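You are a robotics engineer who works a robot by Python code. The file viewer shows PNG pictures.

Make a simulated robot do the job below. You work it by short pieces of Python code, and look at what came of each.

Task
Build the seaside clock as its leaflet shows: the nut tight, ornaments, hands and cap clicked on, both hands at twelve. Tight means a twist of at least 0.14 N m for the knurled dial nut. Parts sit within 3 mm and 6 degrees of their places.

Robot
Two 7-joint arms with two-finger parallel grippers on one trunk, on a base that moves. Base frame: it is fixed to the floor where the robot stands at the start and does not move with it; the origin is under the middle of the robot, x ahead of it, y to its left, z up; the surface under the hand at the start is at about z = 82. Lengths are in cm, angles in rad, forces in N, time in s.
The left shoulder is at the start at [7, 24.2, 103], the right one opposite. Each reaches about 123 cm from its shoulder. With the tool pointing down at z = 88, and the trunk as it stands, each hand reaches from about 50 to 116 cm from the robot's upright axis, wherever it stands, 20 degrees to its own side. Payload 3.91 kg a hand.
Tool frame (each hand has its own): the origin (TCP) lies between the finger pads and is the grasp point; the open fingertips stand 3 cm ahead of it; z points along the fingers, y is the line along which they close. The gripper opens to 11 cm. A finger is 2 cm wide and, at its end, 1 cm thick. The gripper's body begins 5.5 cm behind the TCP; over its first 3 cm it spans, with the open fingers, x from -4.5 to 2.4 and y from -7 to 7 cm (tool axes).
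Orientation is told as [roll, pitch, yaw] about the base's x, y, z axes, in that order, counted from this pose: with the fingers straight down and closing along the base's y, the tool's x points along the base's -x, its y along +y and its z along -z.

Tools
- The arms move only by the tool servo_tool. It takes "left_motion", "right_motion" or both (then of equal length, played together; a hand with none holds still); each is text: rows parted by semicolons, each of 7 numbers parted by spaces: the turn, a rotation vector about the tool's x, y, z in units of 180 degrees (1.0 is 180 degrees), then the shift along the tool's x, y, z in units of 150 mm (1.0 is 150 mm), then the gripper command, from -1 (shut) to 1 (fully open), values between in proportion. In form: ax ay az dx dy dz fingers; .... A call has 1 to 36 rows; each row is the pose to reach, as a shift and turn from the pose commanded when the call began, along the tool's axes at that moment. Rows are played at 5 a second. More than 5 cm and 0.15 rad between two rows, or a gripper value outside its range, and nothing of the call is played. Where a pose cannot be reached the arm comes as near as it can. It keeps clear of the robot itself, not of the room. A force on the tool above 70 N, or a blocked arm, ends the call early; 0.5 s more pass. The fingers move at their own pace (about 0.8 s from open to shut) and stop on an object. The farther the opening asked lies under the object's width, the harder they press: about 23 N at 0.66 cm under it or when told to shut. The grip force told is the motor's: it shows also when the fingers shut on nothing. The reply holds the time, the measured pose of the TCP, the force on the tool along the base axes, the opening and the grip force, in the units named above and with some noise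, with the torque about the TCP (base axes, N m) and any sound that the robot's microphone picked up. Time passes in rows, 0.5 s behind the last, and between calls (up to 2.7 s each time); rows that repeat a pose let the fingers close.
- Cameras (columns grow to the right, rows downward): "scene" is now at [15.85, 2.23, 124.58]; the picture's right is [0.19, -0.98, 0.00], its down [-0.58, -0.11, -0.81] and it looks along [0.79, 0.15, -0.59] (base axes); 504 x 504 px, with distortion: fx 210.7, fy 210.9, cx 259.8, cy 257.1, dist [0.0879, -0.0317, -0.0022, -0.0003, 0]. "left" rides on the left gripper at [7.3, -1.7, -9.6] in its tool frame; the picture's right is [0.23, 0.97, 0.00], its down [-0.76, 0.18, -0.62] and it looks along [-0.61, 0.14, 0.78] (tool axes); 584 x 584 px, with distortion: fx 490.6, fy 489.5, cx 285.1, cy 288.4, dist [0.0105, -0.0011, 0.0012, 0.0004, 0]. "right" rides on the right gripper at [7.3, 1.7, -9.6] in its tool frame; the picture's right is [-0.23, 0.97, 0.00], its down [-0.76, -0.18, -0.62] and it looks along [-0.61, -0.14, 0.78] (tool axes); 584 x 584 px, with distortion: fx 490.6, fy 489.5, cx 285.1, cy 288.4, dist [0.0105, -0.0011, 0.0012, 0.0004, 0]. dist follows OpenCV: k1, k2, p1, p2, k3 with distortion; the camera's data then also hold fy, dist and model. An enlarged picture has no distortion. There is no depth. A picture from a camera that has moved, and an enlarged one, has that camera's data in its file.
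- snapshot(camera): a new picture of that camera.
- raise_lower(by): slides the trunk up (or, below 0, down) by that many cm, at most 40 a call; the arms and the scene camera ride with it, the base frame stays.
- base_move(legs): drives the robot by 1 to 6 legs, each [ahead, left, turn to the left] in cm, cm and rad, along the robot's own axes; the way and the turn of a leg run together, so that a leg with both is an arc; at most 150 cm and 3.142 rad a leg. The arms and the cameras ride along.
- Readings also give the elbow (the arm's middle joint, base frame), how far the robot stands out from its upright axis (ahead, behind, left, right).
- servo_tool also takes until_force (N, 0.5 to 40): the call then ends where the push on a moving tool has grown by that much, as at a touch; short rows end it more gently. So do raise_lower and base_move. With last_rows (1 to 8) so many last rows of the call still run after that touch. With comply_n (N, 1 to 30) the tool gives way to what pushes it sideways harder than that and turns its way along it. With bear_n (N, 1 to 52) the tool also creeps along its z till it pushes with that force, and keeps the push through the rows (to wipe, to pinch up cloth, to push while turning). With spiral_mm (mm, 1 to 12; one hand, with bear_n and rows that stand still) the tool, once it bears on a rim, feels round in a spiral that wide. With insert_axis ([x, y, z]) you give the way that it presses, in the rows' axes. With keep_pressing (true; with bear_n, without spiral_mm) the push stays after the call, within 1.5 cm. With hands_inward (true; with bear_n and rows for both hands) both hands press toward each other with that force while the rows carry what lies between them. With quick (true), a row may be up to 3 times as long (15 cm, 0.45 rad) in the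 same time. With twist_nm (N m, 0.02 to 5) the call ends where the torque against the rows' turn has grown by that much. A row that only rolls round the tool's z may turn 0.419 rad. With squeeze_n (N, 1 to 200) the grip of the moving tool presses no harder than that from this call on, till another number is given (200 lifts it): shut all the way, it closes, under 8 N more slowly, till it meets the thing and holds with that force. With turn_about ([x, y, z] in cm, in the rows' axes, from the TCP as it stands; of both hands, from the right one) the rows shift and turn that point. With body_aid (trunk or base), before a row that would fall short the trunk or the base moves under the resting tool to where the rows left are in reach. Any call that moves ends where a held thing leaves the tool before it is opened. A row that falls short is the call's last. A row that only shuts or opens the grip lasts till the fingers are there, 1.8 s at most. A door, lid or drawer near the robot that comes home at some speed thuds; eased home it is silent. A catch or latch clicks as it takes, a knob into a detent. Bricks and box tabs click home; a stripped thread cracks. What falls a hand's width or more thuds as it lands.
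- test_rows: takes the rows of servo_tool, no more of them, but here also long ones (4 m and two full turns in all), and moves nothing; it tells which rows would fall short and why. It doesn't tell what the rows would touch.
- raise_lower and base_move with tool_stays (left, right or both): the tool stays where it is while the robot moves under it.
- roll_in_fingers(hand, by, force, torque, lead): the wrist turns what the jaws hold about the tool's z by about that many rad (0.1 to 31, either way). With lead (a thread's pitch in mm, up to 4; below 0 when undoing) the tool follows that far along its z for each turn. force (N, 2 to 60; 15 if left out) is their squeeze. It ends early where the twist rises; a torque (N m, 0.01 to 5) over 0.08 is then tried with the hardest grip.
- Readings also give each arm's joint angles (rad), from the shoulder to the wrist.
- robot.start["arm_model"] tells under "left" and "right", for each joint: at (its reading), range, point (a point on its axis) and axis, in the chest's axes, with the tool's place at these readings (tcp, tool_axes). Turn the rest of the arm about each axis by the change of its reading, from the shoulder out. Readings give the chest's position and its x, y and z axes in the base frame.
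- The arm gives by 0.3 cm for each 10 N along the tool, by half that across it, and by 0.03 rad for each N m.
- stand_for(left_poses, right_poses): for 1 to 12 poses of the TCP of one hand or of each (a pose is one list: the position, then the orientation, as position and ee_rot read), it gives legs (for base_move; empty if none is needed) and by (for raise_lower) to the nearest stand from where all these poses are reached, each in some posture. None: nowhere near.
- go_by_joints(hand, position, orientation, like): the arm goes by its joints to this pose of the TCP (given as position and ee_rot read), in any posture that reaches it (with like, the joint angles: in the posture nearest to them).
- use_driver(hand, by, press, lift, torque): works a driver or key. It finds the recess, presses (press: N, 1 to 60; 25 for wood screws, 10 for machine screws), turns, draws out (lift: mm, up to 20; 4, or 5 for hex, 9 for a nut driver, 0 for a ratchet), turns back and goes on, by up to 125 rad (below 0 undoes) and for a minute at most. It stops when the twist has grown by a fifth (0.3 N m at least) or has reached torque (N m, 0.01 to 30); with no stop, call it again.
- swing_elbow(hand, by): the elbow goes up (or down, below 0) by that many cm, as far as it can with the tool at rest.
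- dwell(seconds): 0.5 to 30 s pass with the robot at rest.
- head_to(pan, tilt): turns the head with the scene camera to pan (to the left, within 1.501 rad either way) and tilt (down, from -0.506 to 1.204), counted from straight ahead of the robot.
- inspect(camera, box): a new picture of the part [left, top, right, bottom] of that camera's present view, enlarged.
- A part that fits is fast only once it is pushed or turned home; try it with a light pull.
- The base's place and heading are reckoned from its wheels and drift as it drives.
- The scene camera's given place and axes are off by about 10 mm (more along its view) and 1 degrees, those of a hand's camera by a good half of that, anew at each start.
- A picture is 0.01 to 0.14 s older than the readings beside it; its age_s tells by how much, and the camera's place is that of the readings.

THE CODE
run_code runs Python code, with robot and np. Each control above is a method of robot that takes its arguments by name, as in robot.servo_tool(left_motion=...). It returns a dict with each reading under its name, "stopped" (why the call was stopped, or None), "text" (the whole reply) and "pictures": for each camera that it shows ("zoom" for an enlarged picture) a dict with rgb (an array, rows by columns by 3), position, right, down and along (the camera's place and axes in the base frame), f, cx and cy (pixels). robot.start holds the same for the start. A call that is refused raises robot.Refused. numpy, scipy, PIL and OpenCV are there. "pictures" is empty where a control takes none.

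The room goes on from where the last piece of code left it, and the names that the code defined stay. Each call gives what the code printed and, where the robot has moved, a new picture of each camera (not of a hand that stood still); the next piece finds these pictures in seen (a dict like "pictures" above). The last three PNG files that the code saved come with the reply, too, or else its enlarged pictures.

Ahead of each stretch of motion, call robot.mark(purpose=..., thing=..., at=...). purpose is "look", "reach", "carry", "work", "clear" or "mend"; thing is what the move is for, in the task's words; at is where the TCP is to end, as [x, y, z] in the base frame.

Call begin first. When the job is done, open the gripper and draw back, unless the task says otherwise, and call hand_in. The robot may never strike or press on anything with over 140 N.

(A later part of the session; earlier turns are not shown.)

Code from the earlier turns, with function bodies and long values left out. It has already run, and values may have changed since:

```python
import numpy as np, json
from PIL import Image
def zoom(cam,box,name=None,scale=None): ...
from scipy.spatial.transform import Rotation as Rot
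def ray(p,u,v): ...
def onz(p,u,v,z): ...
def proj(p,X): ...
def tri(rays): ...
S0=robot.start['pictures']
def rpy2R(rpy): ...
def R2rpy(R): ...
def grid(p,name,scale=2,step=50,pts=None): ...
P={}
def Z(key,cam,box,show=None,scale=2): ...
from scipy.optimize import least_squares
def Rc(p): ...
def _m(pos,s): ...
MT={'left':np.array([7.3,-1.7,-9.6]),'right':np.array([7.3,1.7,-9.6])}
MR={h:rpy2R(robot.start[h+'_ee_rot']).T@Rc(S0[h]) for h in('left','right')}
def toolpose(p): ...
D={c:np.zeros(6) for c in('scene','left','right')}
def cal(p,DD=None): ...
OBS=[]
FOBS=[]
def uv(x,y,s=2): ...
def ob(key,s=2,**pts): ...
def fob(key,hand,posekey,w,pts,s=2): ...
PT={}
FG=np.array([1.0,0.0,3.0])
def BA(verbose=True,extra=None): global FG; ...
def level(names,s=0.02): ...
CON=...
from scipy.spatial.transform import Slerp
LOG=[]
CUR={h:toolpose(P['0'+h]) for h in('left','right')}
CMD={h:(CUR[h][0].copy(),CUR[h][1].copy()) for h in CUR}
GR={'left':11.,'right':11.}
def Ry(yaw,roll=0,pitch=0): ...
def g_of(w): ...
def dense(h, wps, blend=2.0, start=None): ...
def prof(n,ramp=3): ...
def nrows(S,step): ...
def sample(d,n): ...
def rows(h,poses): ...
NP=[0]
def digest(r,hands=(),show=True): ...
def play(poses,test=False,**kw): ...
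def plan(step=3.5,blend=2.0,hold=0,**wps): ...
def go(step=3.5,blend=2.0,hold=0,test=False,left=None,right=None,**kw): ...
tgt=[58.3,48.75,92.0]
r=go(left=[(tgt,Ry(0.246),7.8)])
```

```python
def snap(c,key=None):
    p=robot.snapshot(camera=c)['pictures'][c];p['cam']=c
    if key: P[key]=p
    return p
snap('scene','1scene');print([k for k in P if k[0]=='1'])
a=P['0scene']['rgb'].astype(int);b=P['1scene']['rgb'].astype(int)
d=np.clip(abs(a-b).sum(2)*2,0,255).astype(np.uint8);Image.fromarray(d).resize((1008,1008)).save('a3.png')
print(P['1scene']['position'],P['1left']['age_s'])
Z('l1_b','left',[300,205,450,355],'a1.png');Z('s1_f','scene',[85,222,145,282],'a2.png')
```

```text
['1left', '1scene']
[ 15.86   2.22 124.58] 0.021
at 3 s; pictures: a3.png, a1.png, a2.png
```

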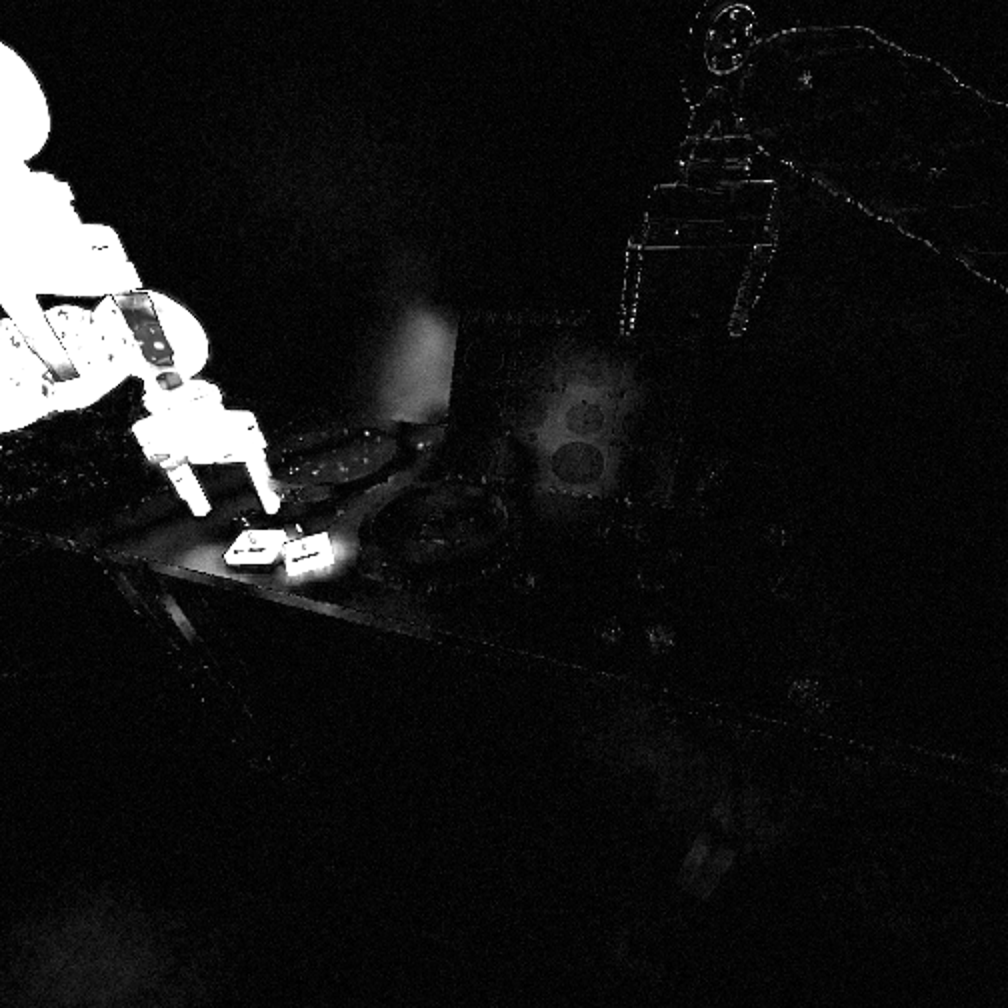

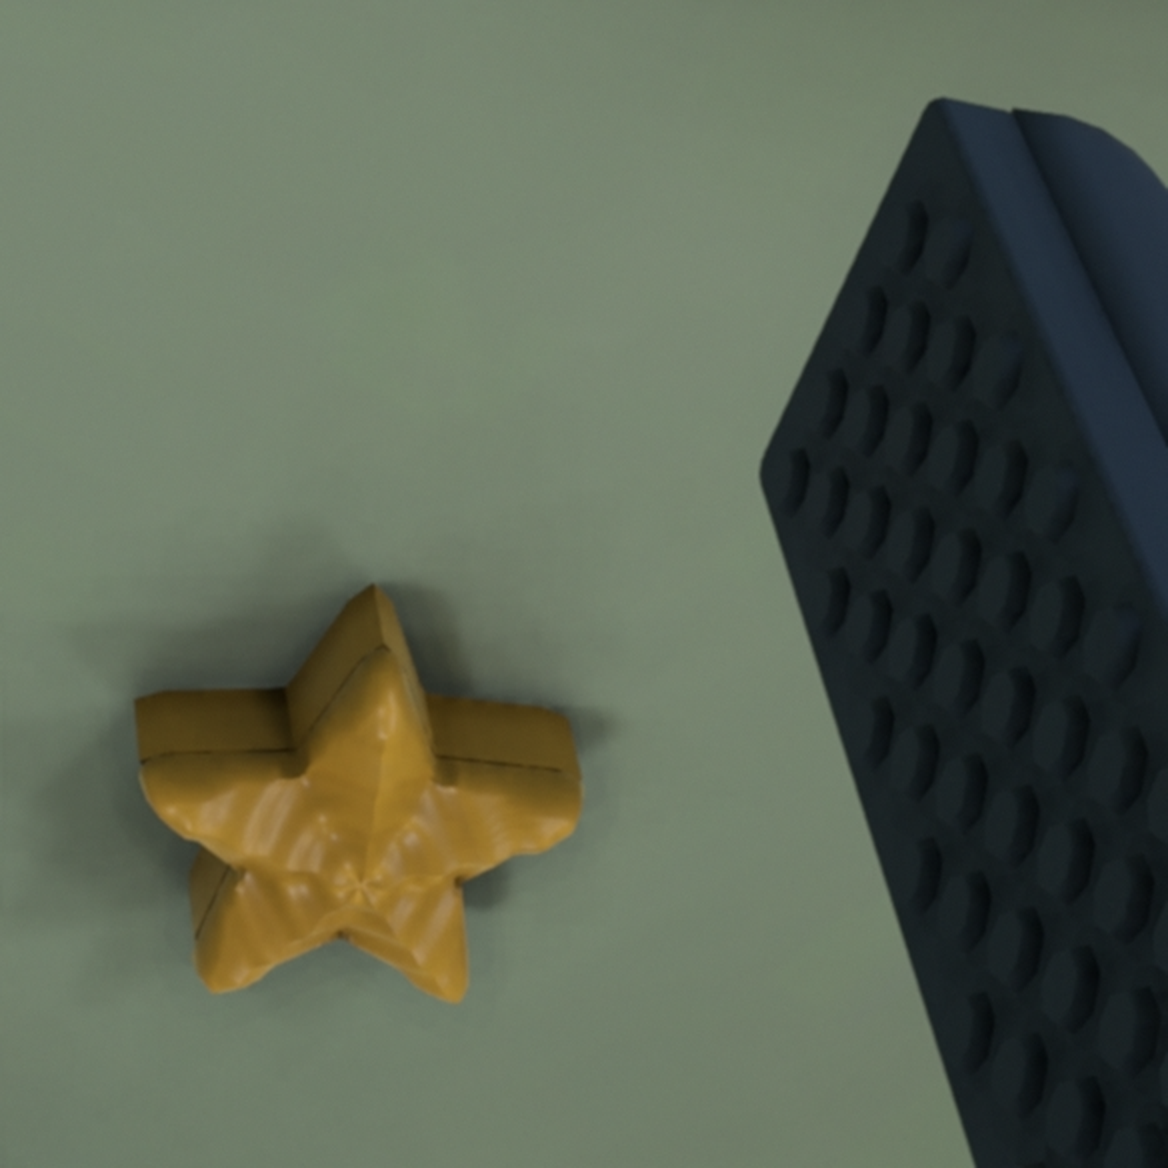

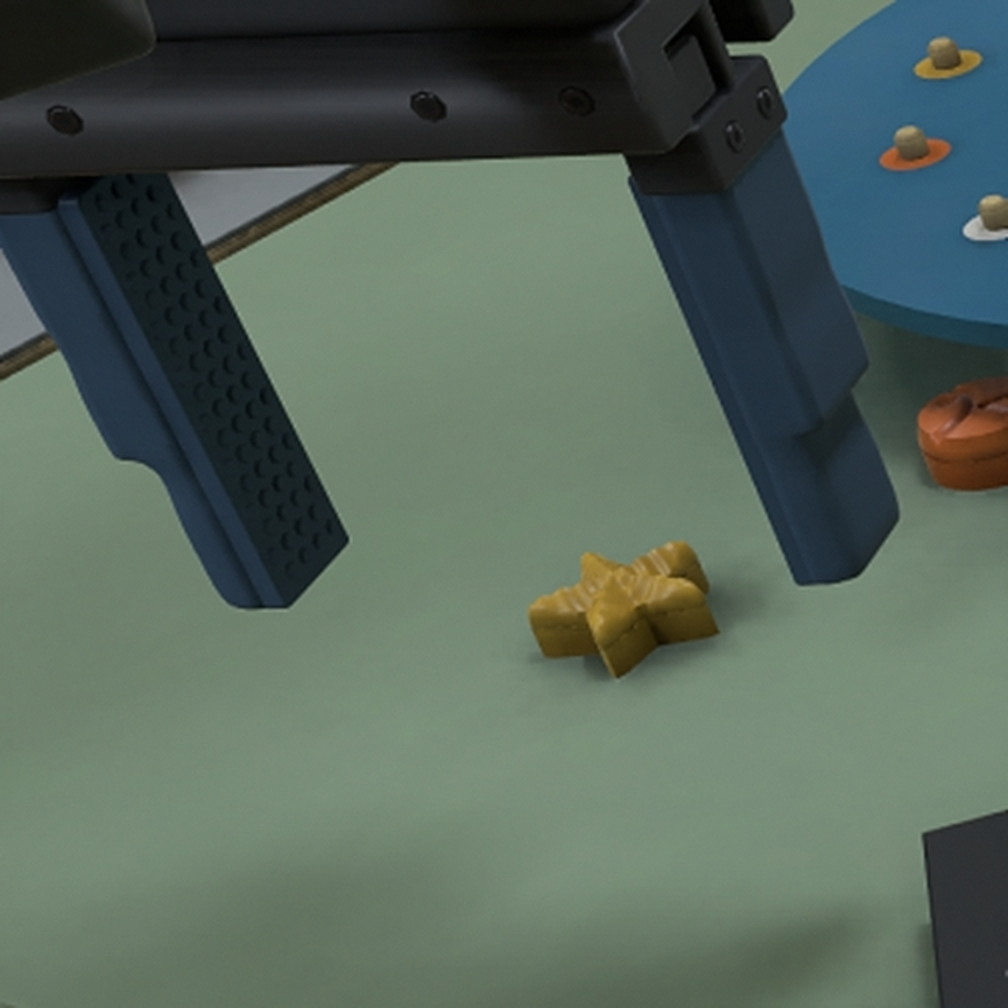

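```python
ob('s1_a',nNL=(470,853),nNR=(747,777),nFR=(711,644),nFL=(455,713),nNLb=(495,912),nNRb=(762,832),ntip=(540,594),hh=(794,493),ht=(715,608),
   d4=(962,202),d5=(818,255),d6=(649,278),d7=(512,260),d8=(449,209),d9=(474,141))
ob('l1_mov',nFR=(301,769),nFL=(1053,628),ntip=(257,467))
ob('l1_b',st1=(375,584),st2=(135,699),st3=(570,715))
ob('s1_f',st1=(616,679),st2=(719,632),st3=(544,657))
ob('l_a',st1=(1002,176),st3=(1091,212))
fob('l1_b','left','1left',7.8,{(1,1):(934,96),(-1,1):(759,470)})
fob('l1_mov','left','1left',7.8,{(1,-1):(928,905)})
fob('s1_f','left','1left',7.8,{(1,1):(288,609),(-1,1):(350,541),(1,-1):(794,585)})
CON+=[level(['nNL','nNR','nFL','nFR','mNL','mFR']),level(['mNLb','st1','st2','st3'],.03)]
BA()
for n in PT: print(n,PT[n])
zt=PT['nFR'][2];q=cal(P['s1_a'])
for n,u in dict(NL=(470,853),NR=(747,777)).items(): print(n,onz(q,*uv(*u),zt))
v=PT['nFL']-PT['nFR'];print(np.degrees(np.arctan2(v[1],v[0]))-90,np.linalg.norm(v))
```

```text
cost 18.24139171733404 207 FG [0.962 0.047 3.005]
scene [0.022 0.001 0.013 0.267 1.057 2.429] +- [0.003 0.002 0.002 0.181 0.206 0.142]
left [ 0.005  0.    -0.002 -0.187  0.29  -0.954] +- [0.002 0.002 0.002 0.043 0.044 0.09 ]
right [ 0.    -0.009  0.     0.026 -0.139 -0.3  ] +- [0.006 0.005 0.002 0.082 0.098 0.084]
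worst [('s_a', 'mNL', array([-0.032,  0.051])), ('s_a', 'mFL', array([0.041, 0.04 ])), ('s_a', 'mNLb', array([0.007, 0.05 ])), ('l_a', 'st1', array([-0.027, -0.032])), ('s1_a', 'ht', array([ 0.023, -0.032]))]
d4 [80.534 42.555 85.666]
d5 [76.869 45.048 85.668]
d6 [74.924 49.055 85.665]
d7 [75.23  53.465 85.667]
d8 [77.722 57.139 85.663]
d9 [81.723 59.068 85.669]
hh [69.536 42.419 82.784]
ht [65.342 42.391 82.142]
lfc [ 80.423 -11.377  82.198]
lfi [ 80.866 -10.533  82.847]
lfj [ 85.083 -11.032  90.408]
mFL [60.332 52.027 83.706]
mFR [61.701 46.604 83.7  ]
mNL [54.909 50.66  83.7  ]
mNLb [54.925 50.669 82.061]
mNR [56.301 45.258 83.702]
mNRb [56.293 45.246 82.066]
mtip [58.29  48.65  87.992]
nut [ 94.789 -21.116  82.582]
restFL [75.249  1.937 82.071]
restFR [75.77  -7.023 82.073]
rw [72.721 -1.589 82.961]
yw [72.489 -5.179 83.084]
nFL [58.715 44.591 83.695]
nFR [62.129 40.168 83.695]
ntip [58.217 40.689 87.891]
st1 [63.806 55.124 82.037]
st2 [65.426 54.152 82.05 ]
st3 [64.152 56.94  82.045]
NL [54.388 41.238 83.695]
NR [57.73  36.674 83.695]
37.661370652000855 5.588085575933557
at 3 s; pictures: none, as the robot has not moved
```

```python
yw=np.radians(37.7);tgt=np.array([58.2,40.66,85.85])
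robot.mark(purpose='reach',thing='quartz movement',at=tgt.tolist())
r=go(left=[(tgt+[0,0,6.2],Ry(yw),7.8),(tgt,)],step=2.5,blend=1.5)
Z('l2_a','left',[130,90,430,390],'a1.png');Z('s2_a','scene',[125,240,185,300],'a2.png')
```

```text
#2 t=5.7 stopped=None
    left joints allow a turn about the tool's z of: [4.538, -1.396]
   left cam-tcp [58.235 40.381 86.01 ] [0.005 0.001 0.66 ] | cmd [58.2  40.66 85.85] [0.    0.    0.658] | read [58.34, 40.44, 85.93] 
      F [-0.5, 0.5, -1.0] T [0.0, 0.01, -0.01] w 7.82 gf 0.0 q [1.599, 1.346, -1.55, 2.224, 1.595, -1.604, 1.538]
at 6 s; pictures: scene, left, a1.png, a2.png
```

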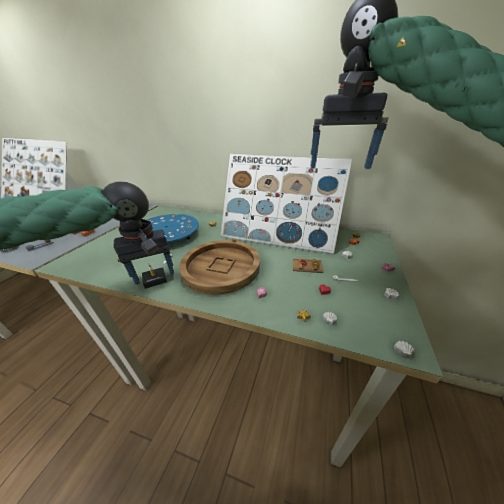

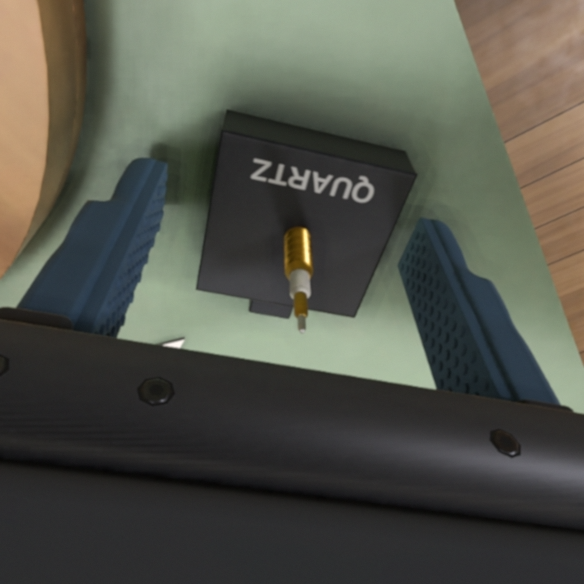

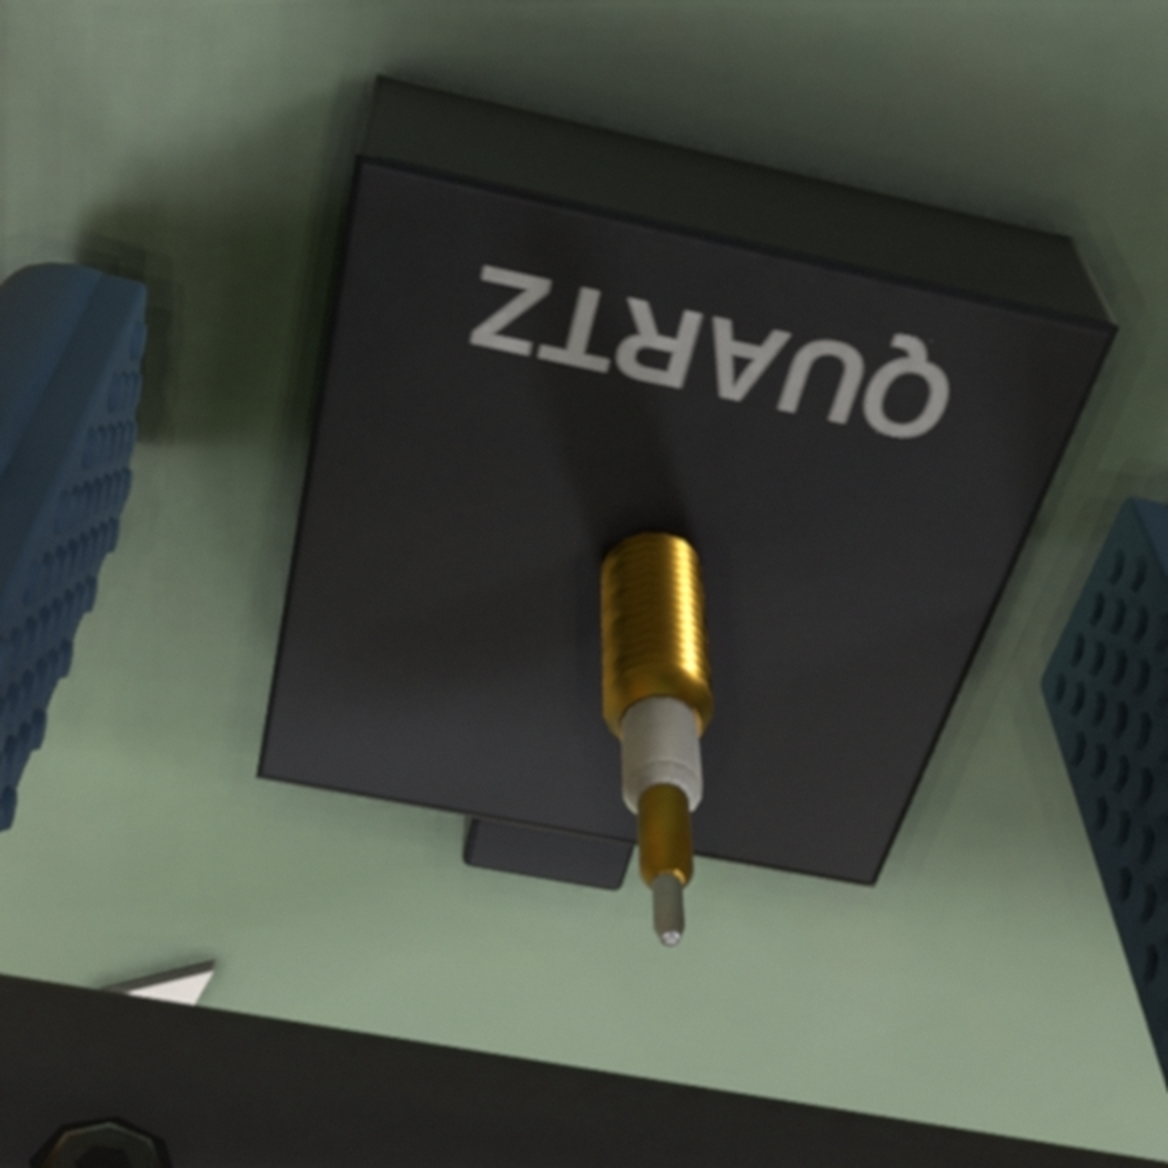

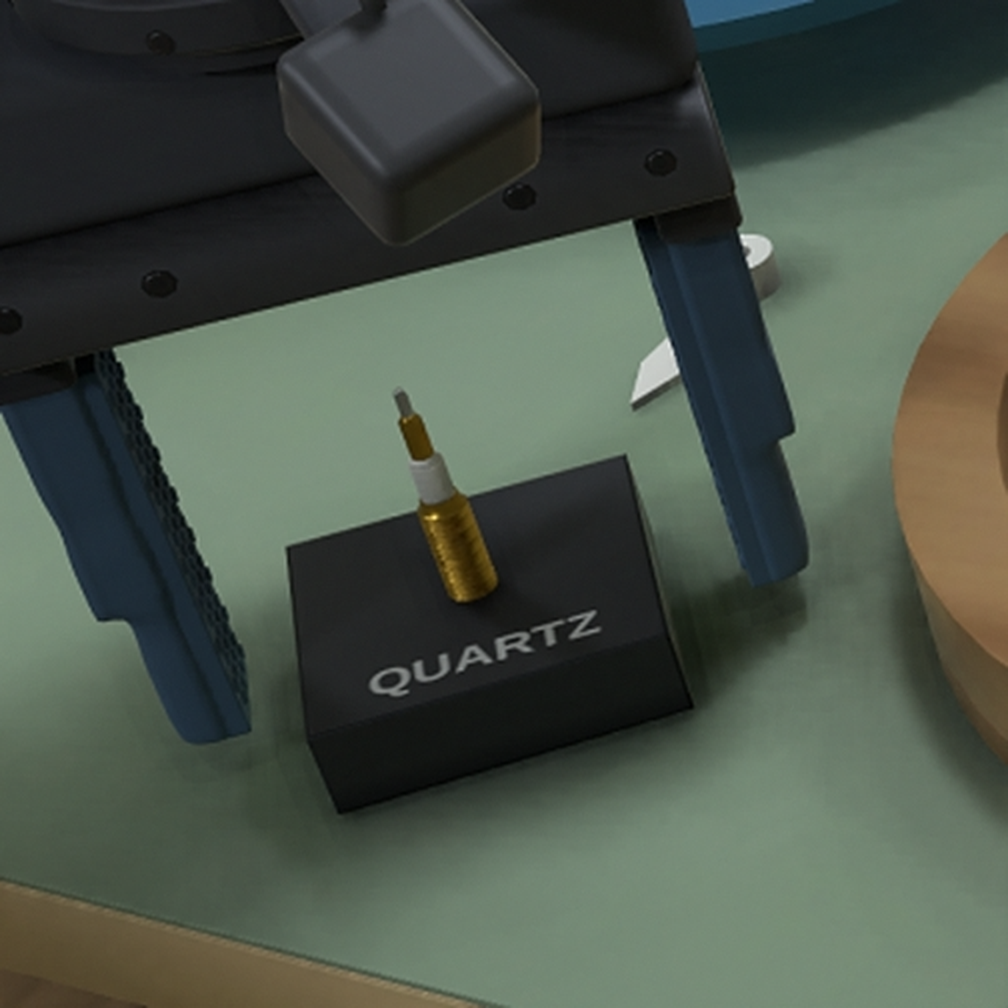

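```python
ob('l2_a',nNR=(356,155),nNL=(1118,326),nFL=(875,885),nFR=(257,777),nNRb=(378,75),nNLb=(1071,238),ntip=(670,937),ht=(213,963))
ob('s2_a',nNL=(308,736),nNR=(665,640),nFR=(626,455),nFL=(287,547),nNLb=(338,813),nNRb=(693,707),ntip=(397,390),ht=(632,405))
fob('s2_a','left','2left',7.8,{(1,1):(251,732),(1,-1):(752,586)})
CON+=[level(['mNLb','nNLb','nNRb'],.03)]
BA()
for n in PT:
    if n[0] in 'nh' or n in('d6','restFL'): print(n,PT[n])
print([ (L['chest position'],L['chest axes']) for L in LOG], P['s2_a']['position'],P['s2_a']['along'],P['0scene']['along'])
t,R=CUR['left'];c=np.mean([PT[n] for n in('nNL','nNR','nFL','nFR')],0);print('centre',c,'in tool',R.T@(c-t),R.T@(PT['ntip']-t))
v=R.T@(PT['nFL']+PT['nFR']-PT['nNL']-PT['nNR'])/2;print(v,np.degrees(np.arctan2(v[1],-v[0])))
```

```text
cost 27.26673388353891 256 FG [0.964 0.05  3.005]
scene [0.023 0.001 0.012 0.183 1.043 2.489] +- [0.003 0.002 0.002 0.13  0.171 0.123]
left [ 0.005  0.    -0.002 -0.189  0.292 -0.959] +- [0.001 0.002 0.001 0.033 0.04  0.068]
right [-0.001 -0.006  0.001 -0.026 -0.151 -0.316] +- [0.006 0.004 0.002 0.067 0.097 0.071]
worst [('s2_a', 'nNR', array([ 0.05 , -0.118])), ('s1_a', 'nNR', array([-0.107,  0.002])), ('s_a', 'mNL', array([-0.041,  0.049])), ('s2_a', (1, 1), array([ 0.019, -0.057])), ('s_a', 'mNLb', array([0.004, 0.059]))]
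d6 [74.885 49.053 85.707]
hh [69.504 42.423 82.834]
ht [65.309 42.394 82.189]
nut [ 94.79  -21.002  82.662]
restFL [75.277  2.013 82.115]
nFL [58.707 44.582 83.728]
nFR [62.112 40.178 83.734]
ntip [58.199 40.698 87.945]
nNL [54.325 41.176 83.742]
nNLb [54.336 41.196 82.077]
nNR [57.716 36.796 83.724]
nNRb [57.731 36.803 82.081]
[([0.89, 0.33, 102.86], [[1.0, 0.0, -0.0083], [0.0, 1.0, -0.0028], [0.0083, 0.0028, 1.0]]), ([0.96, 0.2, 103.29], [[1.0, -0.0001, -0.0087], [0.0001, 1.0, -0.0026], [0.0087, 0.0026, 1.0]])] [ 15.91   2.18 124.91] [ 0.793  0.15  -0.591] [ 0.793  0.15  -0.59 ]
centre [58.215 40.683 83.732] in tool [-0.172  0.239  2.279] [-0.163  0.284 -1.933]
[-5.549 -0.007 -0.005] -0.07100622878696217
at 6 s; pictures: none, as the robot has not moved
```

```python
Z('s2_p','scene',[200,245,242,287],'a1.png');Z('s2_c','scene',[175,222,267,314],'a2.png')
```

```text
at 6 s; pictures: a1.png, a2.png
```

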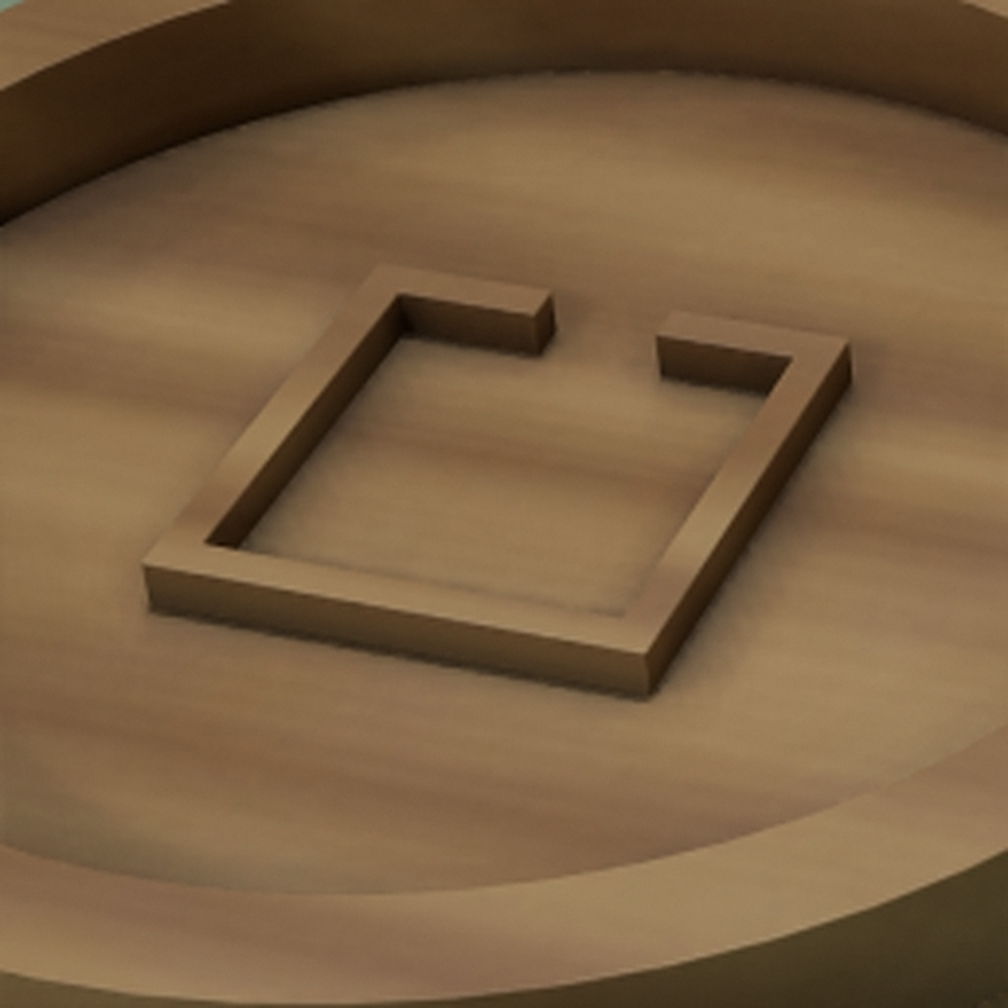

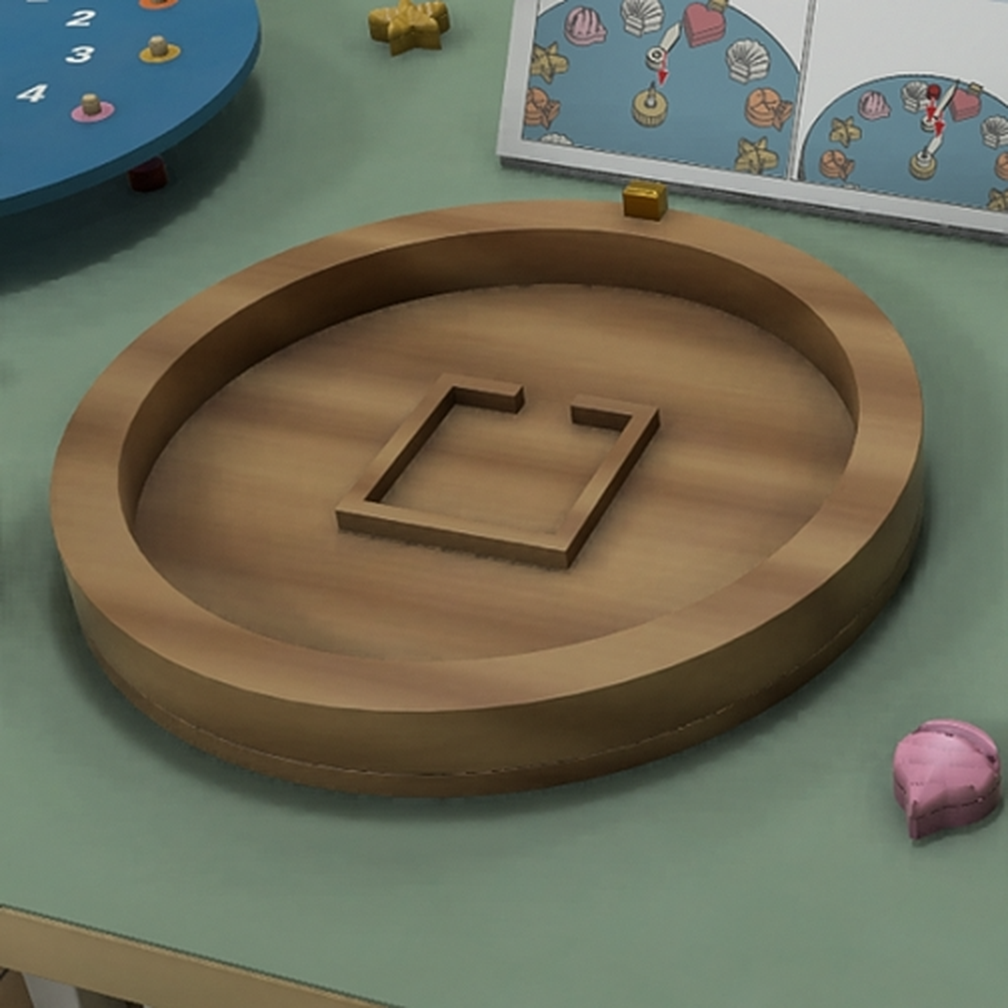

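```python
def fitcirc(X):
    X=np.array(X)[:,:2];A=np.c_[2*X,np.ones(len(X))];s=np.linalg.lstsq(A,(X**2).sum(1),rcond=None)[0];r=np.sqrt(s[2]+s[0]**2+s[1]**2)
    return s[:2],r,np.abs(np.linalg.norm(X-s[:2],axis=1)-r).max()
q=cal(P['s2_p'])
pk=dict(oNL=(143,564),oNR=(647,653),oFR=(849,341),oFL=(379,264),iNL=(205,543),iFL=(398,294),iFR=(792,358),gL=(534,315),gR=(656,335))
ob('s2_p',**{'p'+k:v for k,v in pk.items()})
for z in(83.2,83.5):
    X={k:onz(q,*uv(*v),z) for k,v in pk.items()}
    c=np.mean([X[k] for k in('oNL','oNR','oFR','oFL')],0);v=(X['oFL']+X['oFR']-X['oNL']-X['oNR'])/2;w=(X['oFL']-X['oFR']+X['oNL']-X['oNR'])/2
    print(z,c,np.linalg.norm(v),np.linalg.norm(w),np.degrees(np.arctan2(v[1],v[0])),np.degrees(np.arctan2(w[1],w[0]))-90,np.linalg.norm(X['iFL']-X['iFR']),np.linalg.norm(X['iFL']-X['iNL']),np.linalg.norm(X['gL']-X['gR']))
def zat(p,u,v,xy):
    o,d=ray(p,u,v);s=((np.array(xy[:2])-o[:2])@d[:2])/(d[:2]@d[:2]);return o[2]+s*d[2]
print('wall h',83.5-zat(q,*uv(149,611),X['oNL']),83.5-zat(q,*uv(649,696),X['oNR']))
q=cal(P['s2_c'])
bot=[(100,660),(200,752),(300,786),(440,797),(600,773),(750,707),(850,630)]
rim=[(50,500),(100,372),(200,293),(350,228),(540,200),(760,235),(870,305),(922,410),(860,555),(700,660),(560,700),(400,711),(200,670),(100,600)]
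rin=[(119,480),(200,345),(350,259),(530,229),(700,251),(820,322),(857,410),(800,540),(640,635),(420,660),(220,615)]
print('bottom',fitcirc([onz(q,*uv(*u),82.1) for u in bot]))
for z in(84.8,85.0,85.2,85.4): print(z,fitcirc([onz(q,*uv(*u),z) for u in rim]),fitcirc([onz(q,*uv(*u),z) for u in rin]))
print('key',onz(q,*uv(624,215),85.1),onz(q,*uv(660,220),85.1),onz(q,*uv(668,209),85.1))
print('pegs',fitcirc([PT['d%d'%i] for i in range(4,10)]))
q=cal(P['l_a']);print('dial edge',fitcirc([onz(q,*uv(*u),85.7) for u in[(35,900),(100,738),(300,605),(520,563),(750,590),(950,690),(1080,850),(1113,980)]]))
q=cal(P['s_a']);print('dial edge',fitcirc([onz(q,*uv(*u),85.7) for u in[(263,322),(350,232),(500,168),(650,139),(800,143),(890,182),(925,230),(850,318),(700,386),(480,421),(320,392)]]))
print('hole',onz(q,*uv(606,262),85.7),'notch',onz(q,*uv(686,136),85.7),onz(q,*uv(721,136),85.7),'d12',onz(q,*uv(678,166),85.7))
print('cap',onz(q,*uv(823,381),82.1))
```

```text
83.2 [67.296 23.944 83.2  ] 6.902536103582503 6.892554100490334 -5.364956435682232 -5.526614588643966 5.747940513199697 5.728148388313242 1.7819521455817267
83.5 [66.916 23.779 83.5  ] 6.849977402812707 6.8400714067280655 -5.364956435682256 -5.526614588643966 5.704173370088474 5.684531950443386 1.7683836414550853
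wall h 0.7433895814155846 0.6736166769005791
bottom (array([66.313, 23.89 ]), np.float64(11.420628077910678), np.float64(0.10066695450378127))
84.8 (array([67.036, 23.836]), np.float64(11.980438384995754), np.float64(0.18757479753889506)) (array([66.986, 23.778]), np.float64(10.207562029516032), np.float64(0.2452511499695902))
85.0 (array([66.773, 23.722]), np.float64(11.917048163610467), np.float64(0.18658231232614675)) (array([66.723, 23.664]), np.float64(10.153552351734605), np.float64(0.24395349088642782))
85.2 (array([66.509, 23.608]), np.float64(11.853657942225269), np.float64(0.18558982711350147)) (array([66.46, 23.55]), np.float64(10.099542673953279), np.float64(0.2426558318032317))
85.4 (array([66.246, 23.494]), np.float64(11.790267720840058), np.float64(0.18459734190085442)) (array([66.198, 23.436]), np.float64(10.045532996171943), np.float64(0.24135817272000537))
key [77.856 23.277 85.1  ] [77.745 22.066 85.1  ] [78.447 21.999 85.1  ]
pegs (array([83.281, 50.657]), np.float64(8.5543207307381), np.float64(0.00791469931394495))
dial edge (array([83.207, 50.67 ]), np.float64(11.701649269877946), np.float64(0.08454314268255914))
dial edge (array([83.236, 50.591]), np.float64(11.599628996082684), np.float64(0.2428670272009512))
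hole [83.231 50.627 85.7  ] notch [94.707 53.557 85.7  ] [94.947 52.081 85.7  ] d12 [91.808 52.344 85.7  ]
cap [81.896 41.945 82.1  ]
at 6 s; pictures: none, as the robot has not moved
```

```python
def aim(h,t,R=None):
    # target for the measured pose -> pose to command
    tc,Rcm=CMD[h];tm,Rm=CUR[h]
    return np.array(t,float)+(tc-tm),(None if R is None else Rcm@Rm.T@R)
def grip(h,w,shift=(0,0,0),n=1,**kw):
    t,R=CMD[h];t=t+np.array(shift)
    return play({h:[(t,R,w)]*n},**kw)
t,R=CUR['left']
robot.mark(purpose='reach',thing='quartz movement',at=(t+R@[-.12,.24,0]).tolist())
r=grip('left',0,R@np.array([-.12,.24,0]),n=5)
if 5.0<r['left_grip_width']<5.8:
    t=CUR['left'][0];tg=np.array([66.95,23.8,88.5]);YC=np.radians(-5.45)
    robot.mark(purpose='carry',thing='quartz movement',at=[66.95,23.8,86.7])
    a,Ra=aim('left',tg,Ry(YC))
    r=go(left=[(CMD['left'][0]+[0,0,6.5],),(a+[0,0,4],Ra),(a,)],step=3,blend=3)
    Z('l4_a','left',[130,40,450,360],'a1.png');Z('s4_a','scene',[190,225,250,285],'a2.png')
```

```text
#3 t=7.2 stopped=None
    left joints allow a turn about the tool's z of: [4.538, -1.396]
   left cam-tcp [58.153 40.792 86.017] [ 0.002 -0.002  0.657] | cmd [58.148 40.923 85.851] [0.    0.    0.658] | read [58.2, 40.78, 86.02] 
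      F [-0.3, 0.8, 1.9] T [0.06, 0.0, 0.01] w 5.52 gf 23.1 q [1.597, 1.353, -1.548, 2.222, 1.593, -1.604, 1.531]
#4 t=10.3 stopped=None
    left joints allow a turn about the tool's z of: [4.014, -1.92]
   left cam-tcp [67.033 23.684 88.522] [-0.003 -0.001 -0.093] | cmd [66.945 23.931 88.334] [-0.003 -0.    -0.094] | read [67.08, 23.73, 88.47] 
      F [0.1, 0.1, -0.2] T [0.01, 0.0, 0.0] w 5.52 gf 23.2 q [1.628, 0.969, -1.536, 2.08, 1.628, -1.62, 1.023]
at 10 s; pictures: scene, left, a1.png, a2.png
```

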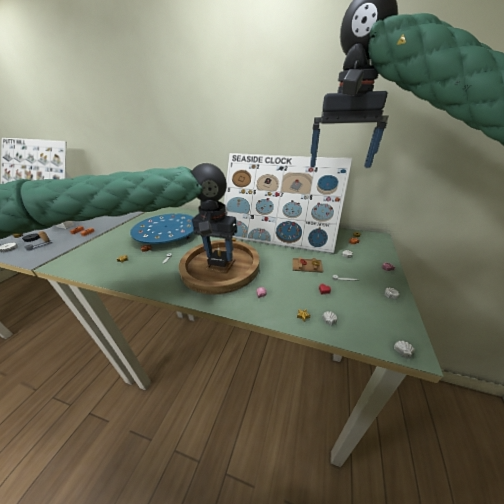

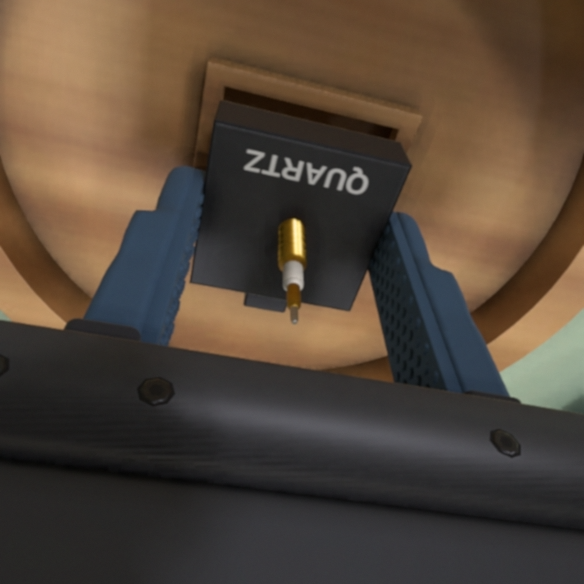

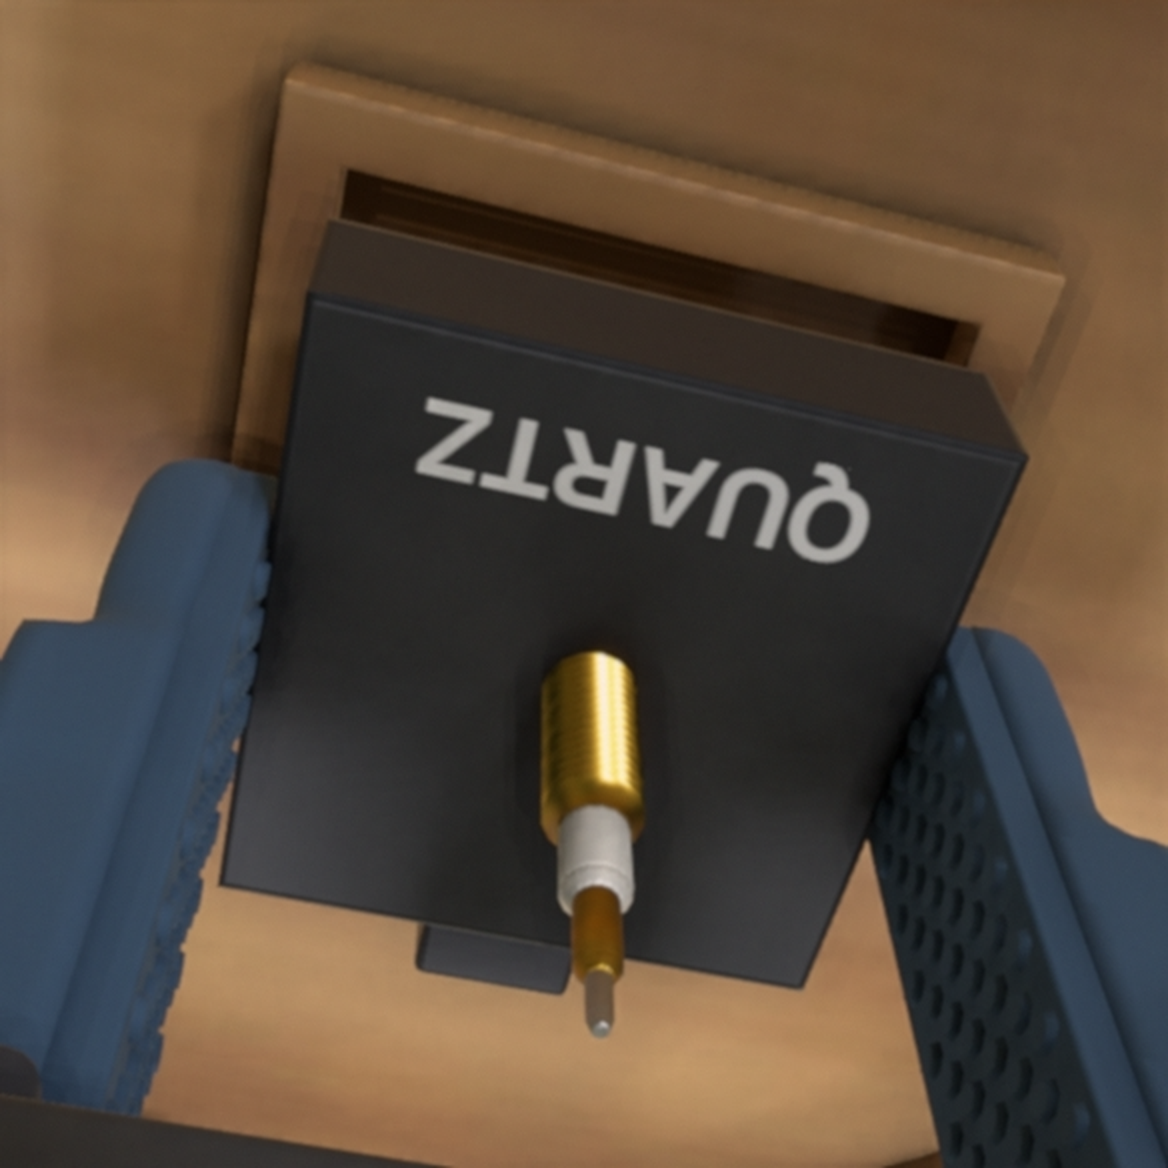

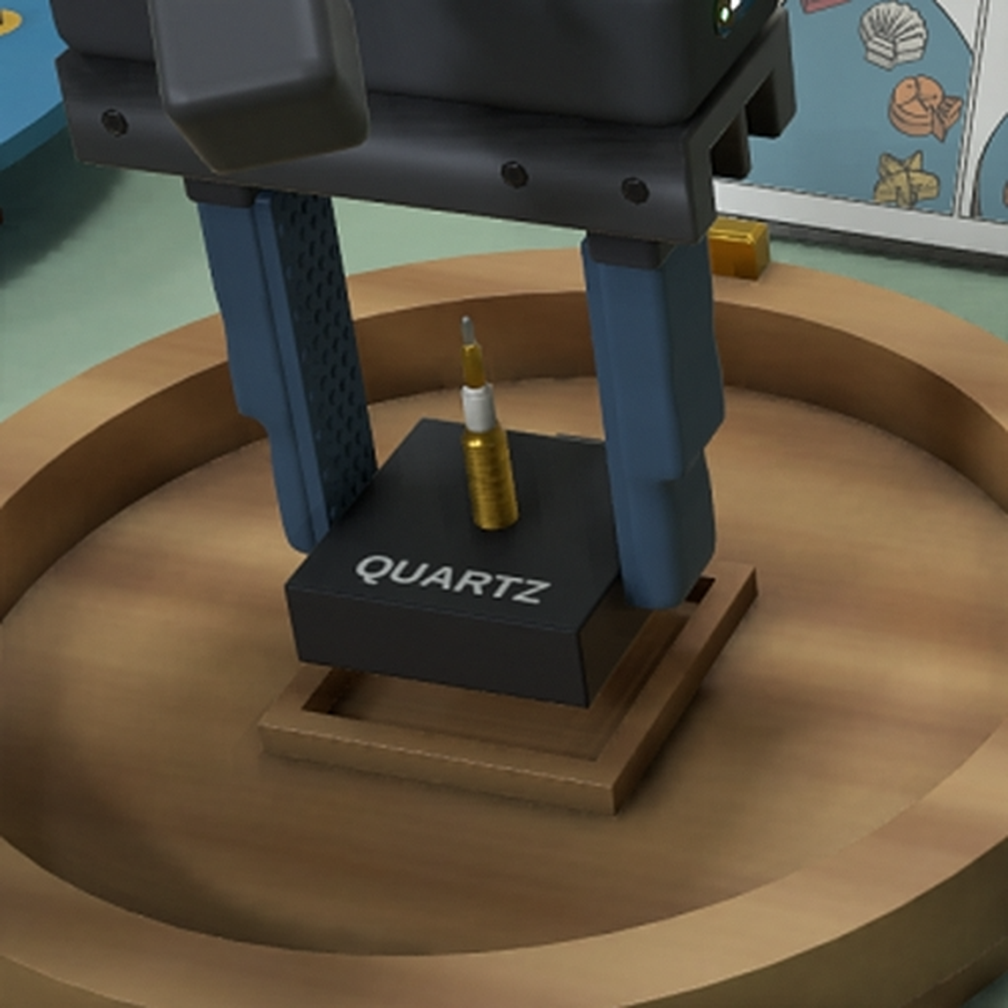

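```python
ob('l4_a',oNR=(307,292),oNL=(1028,458),oFL=(804,989),oFR=(219,885),oNRb=(329,220),oNLb=(984,374),otip=(600,1028),piNR=(346,169),piNL=(980,323),poNR=(285,78),poNL=(1065,279))
ob('s4_a',oNL=(286,586),oNR=(580,630),oFL=(422,418),oNLb=(299,659),oNRb=(588,708),otip=(466,317),piNL=(301,710),piNR=(597,759),poNL=(258,724),poNR=(614,788),poFR=(755,567),piFR=(716,578))
CON+=[level(['piNL','piNR','poNL','poNR','poFR','piFR'],.02)]
OBS[:]=[o for o in OBS if not(o[1]=='nNR' and o[0][0]=='s')]
BA()
for n in PT:
    if n[0] in 'op': print(n,PT[n])
t,R=CUR['left']
for n in('oNL','oNR','oFL','oNLb','oNRb','otip'): print(n,R.T@(PT[n]-t))
for a,b in(('oNLb','oNRb'),('oNL','oNR'),('piNL','piNR'),('poNL','poNR')):
    v=PT[a]-PT[b];print(a,(PT[a]+PT[b])/2,np.linalg.norm(v),np.degrees(np.arctan2(v[1],v[0]))-90)
```

```text
cost 28.330177798943645 309 FG [0.969 0.076 3.005]
scene [0.021 0.001 0.013 0.36  0.978 2.26 ] +- [0.003 0.002 0.001 0.114 0.161 0.091]
left [ 0.004  0.001 -0.002 -0.206  0.282 -1.045] +- [0.001 0.002 0.001 0.033 0.04  0.063]
right [ 0.001 -0.013 -0.001  0.096 -0.12  -0.371] +- [0.006 0.003 0.002 0.057 0.096 0.07 ]
worst [('s1_f', (1, -1), array([0.058, 0.048])), ('s2_a', (1, 1), array([-0.007, -0.064])), ('s_a', 'mNLb', array([0.023, 0.055])), ('s4_a', 'oNLb', array([ 0.049, -0.001])), ('s_a', 'mNL', array([-0.036,  0.033]))]
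oFL [70.05  26.223 86.161]
oNL [64.524 26.742 86.114]
oNLb [64.493 26.691 84.532]
oNR [63.99  21.16  86.207]
oNRb [63.999 21.154 84.526]
otip [66.944 23.713 90.498]
piFR [69.64  20.621 83.383]
piNL [64.466 26.854 83.386]
piNR [63.946 21.153 83.384]
poFR [70.131 19.98  83.383]
poNL [63.971 27.482 83.379]
poNR [63.288 20.623 83.383]
oNL [2.783 2.821 2.396]
oNR [ 2.798 -2.787  2.321]
oFL [-2.767  2.816  2.354]
oNLb [2.811 2.772 3.978]
oNRb [ 2.79  -2.786  4.003]
otip [ 0.089  0.014 -1.976]
oNLb [64.246 23.923 84.529] 5.558387504204389 -5.09332459438329
oNL [64.257 23.951 86.161] 5.60857863142378 -5.468346670380043
piNL [64.206 24.003 83.385] 5.7250878149503315 -5.205223509085869
poNL [63.63  24.052 83.381] 6.892949643748572 -5.68610534566848
at 10 s; pictures: none, as the robot has not moved
```

```python
def touch(h,wps,force=4,step=0.4,**kw):
    off=CMD[h][0]-CUR[h][0]
    r=go(step=step,blend=0.3,until_force=force,**{h:wps},**kw)
    if r['stopped'] or 'touch' in r['text']:
        CMD[h]=(CUR[h][0]+off,CMD[h][1])
    return r
c=CMD['left'][0]
robot.mark(purpose='carry',thing='quartz movement',at=[67.05,23.75,86.67])
r=touch('left',[(c+[0.02,0.06,-0.6],),(c+[0.02,0.06,-2.1],)],force=5,step=0.35)
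print(r['text'])
Z('l5_a','left',[130,40,450,360],'a1.png');Z('s5_a','scene',[190,225,250,285],'a2.png')
```

```text
#5 t=12.1 stopped=stopped in row 6 (left hand): the force on the tool changed by as much as was asked; the commanded pose now lies on the row's line, as far along as the tool got
    left joints allow a turn about the tool's z of: [4.014, -1.92]
    stopped in row 6 (left hand): the force on the tool changed by as much as was asked; the commanded pose now lies on the row's line, as far along as the tool got
   left cam-tcp [66.984 23.769 87.523] [-0.003 -0.001 -0.092] | cmd [66.965 23.991 86.234] [-0.003 -0.    -0.094] | read [67.04, 23.79, 87.49] 
      F [0.3, 0.9, -1.5] T [0.01, 0.01, 0.01] w 5.52 gf 23.2 q [1.614, 0.972, -1.539, 2.082, 1.614, -1.611, 1.021]
time_s: 12.1
left_position: [67.04, 23.79, 87.49]
left_ee_rot: [-0.002, -0.003, -0.088]
left_ft_force: [0.3, 0.9, -1.5]
left_ft_torque: [0.01, 0.01, 0.01]
left_grip_width: 5.52
left_gripper_force: 23.2
left_joint angles: [1.614, 0.972, -1.539, 2.082, 1.614, -1.611, 1.021]
left_elbow: [40.35, 66.87, 104.47]
right_position: [73.73, -6.6, 113.61]
right_ee_rot: [0.0, 0.003, 0.001]
right_ft_force: [0.0, 0.4, 0.0]
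right_ft_torque: [-0.02, 0.04, 0.01]
right_grip_width: 10.99
right_gripper_force: 0.1
right_joint angles: [1.709, 0.518, -1.171, 1.703, -1.382, 2.012, -1.892]
right_elbow: [54.95, -47.95, 111.44]
left joints allow a turn about the tool's z of: [4.014, -1.92]
trunk travel left (down, up): [-47.7, 46.3]
robot x, y, heading: [-0.12, 0.03, 0.002]
stands out: [79.6, 27.0, 75.1, 57.2]
chest position: [1.01, 0.17, 102.95]
chest axes: [[0.9999, 0.0, -0.01], [0.0, 1.0, -0.0016], [0.01, 0.0016, 0.9999]]
head pan, tilt: [0.188, 0.623]
stopped in row 6 (left hand): the force on the tool changed by as much as was asked; the commanded pose now lies on the row's line, as far along as the tool got
at 12 s; pictures: scene, left, a1.png, a2.png
```

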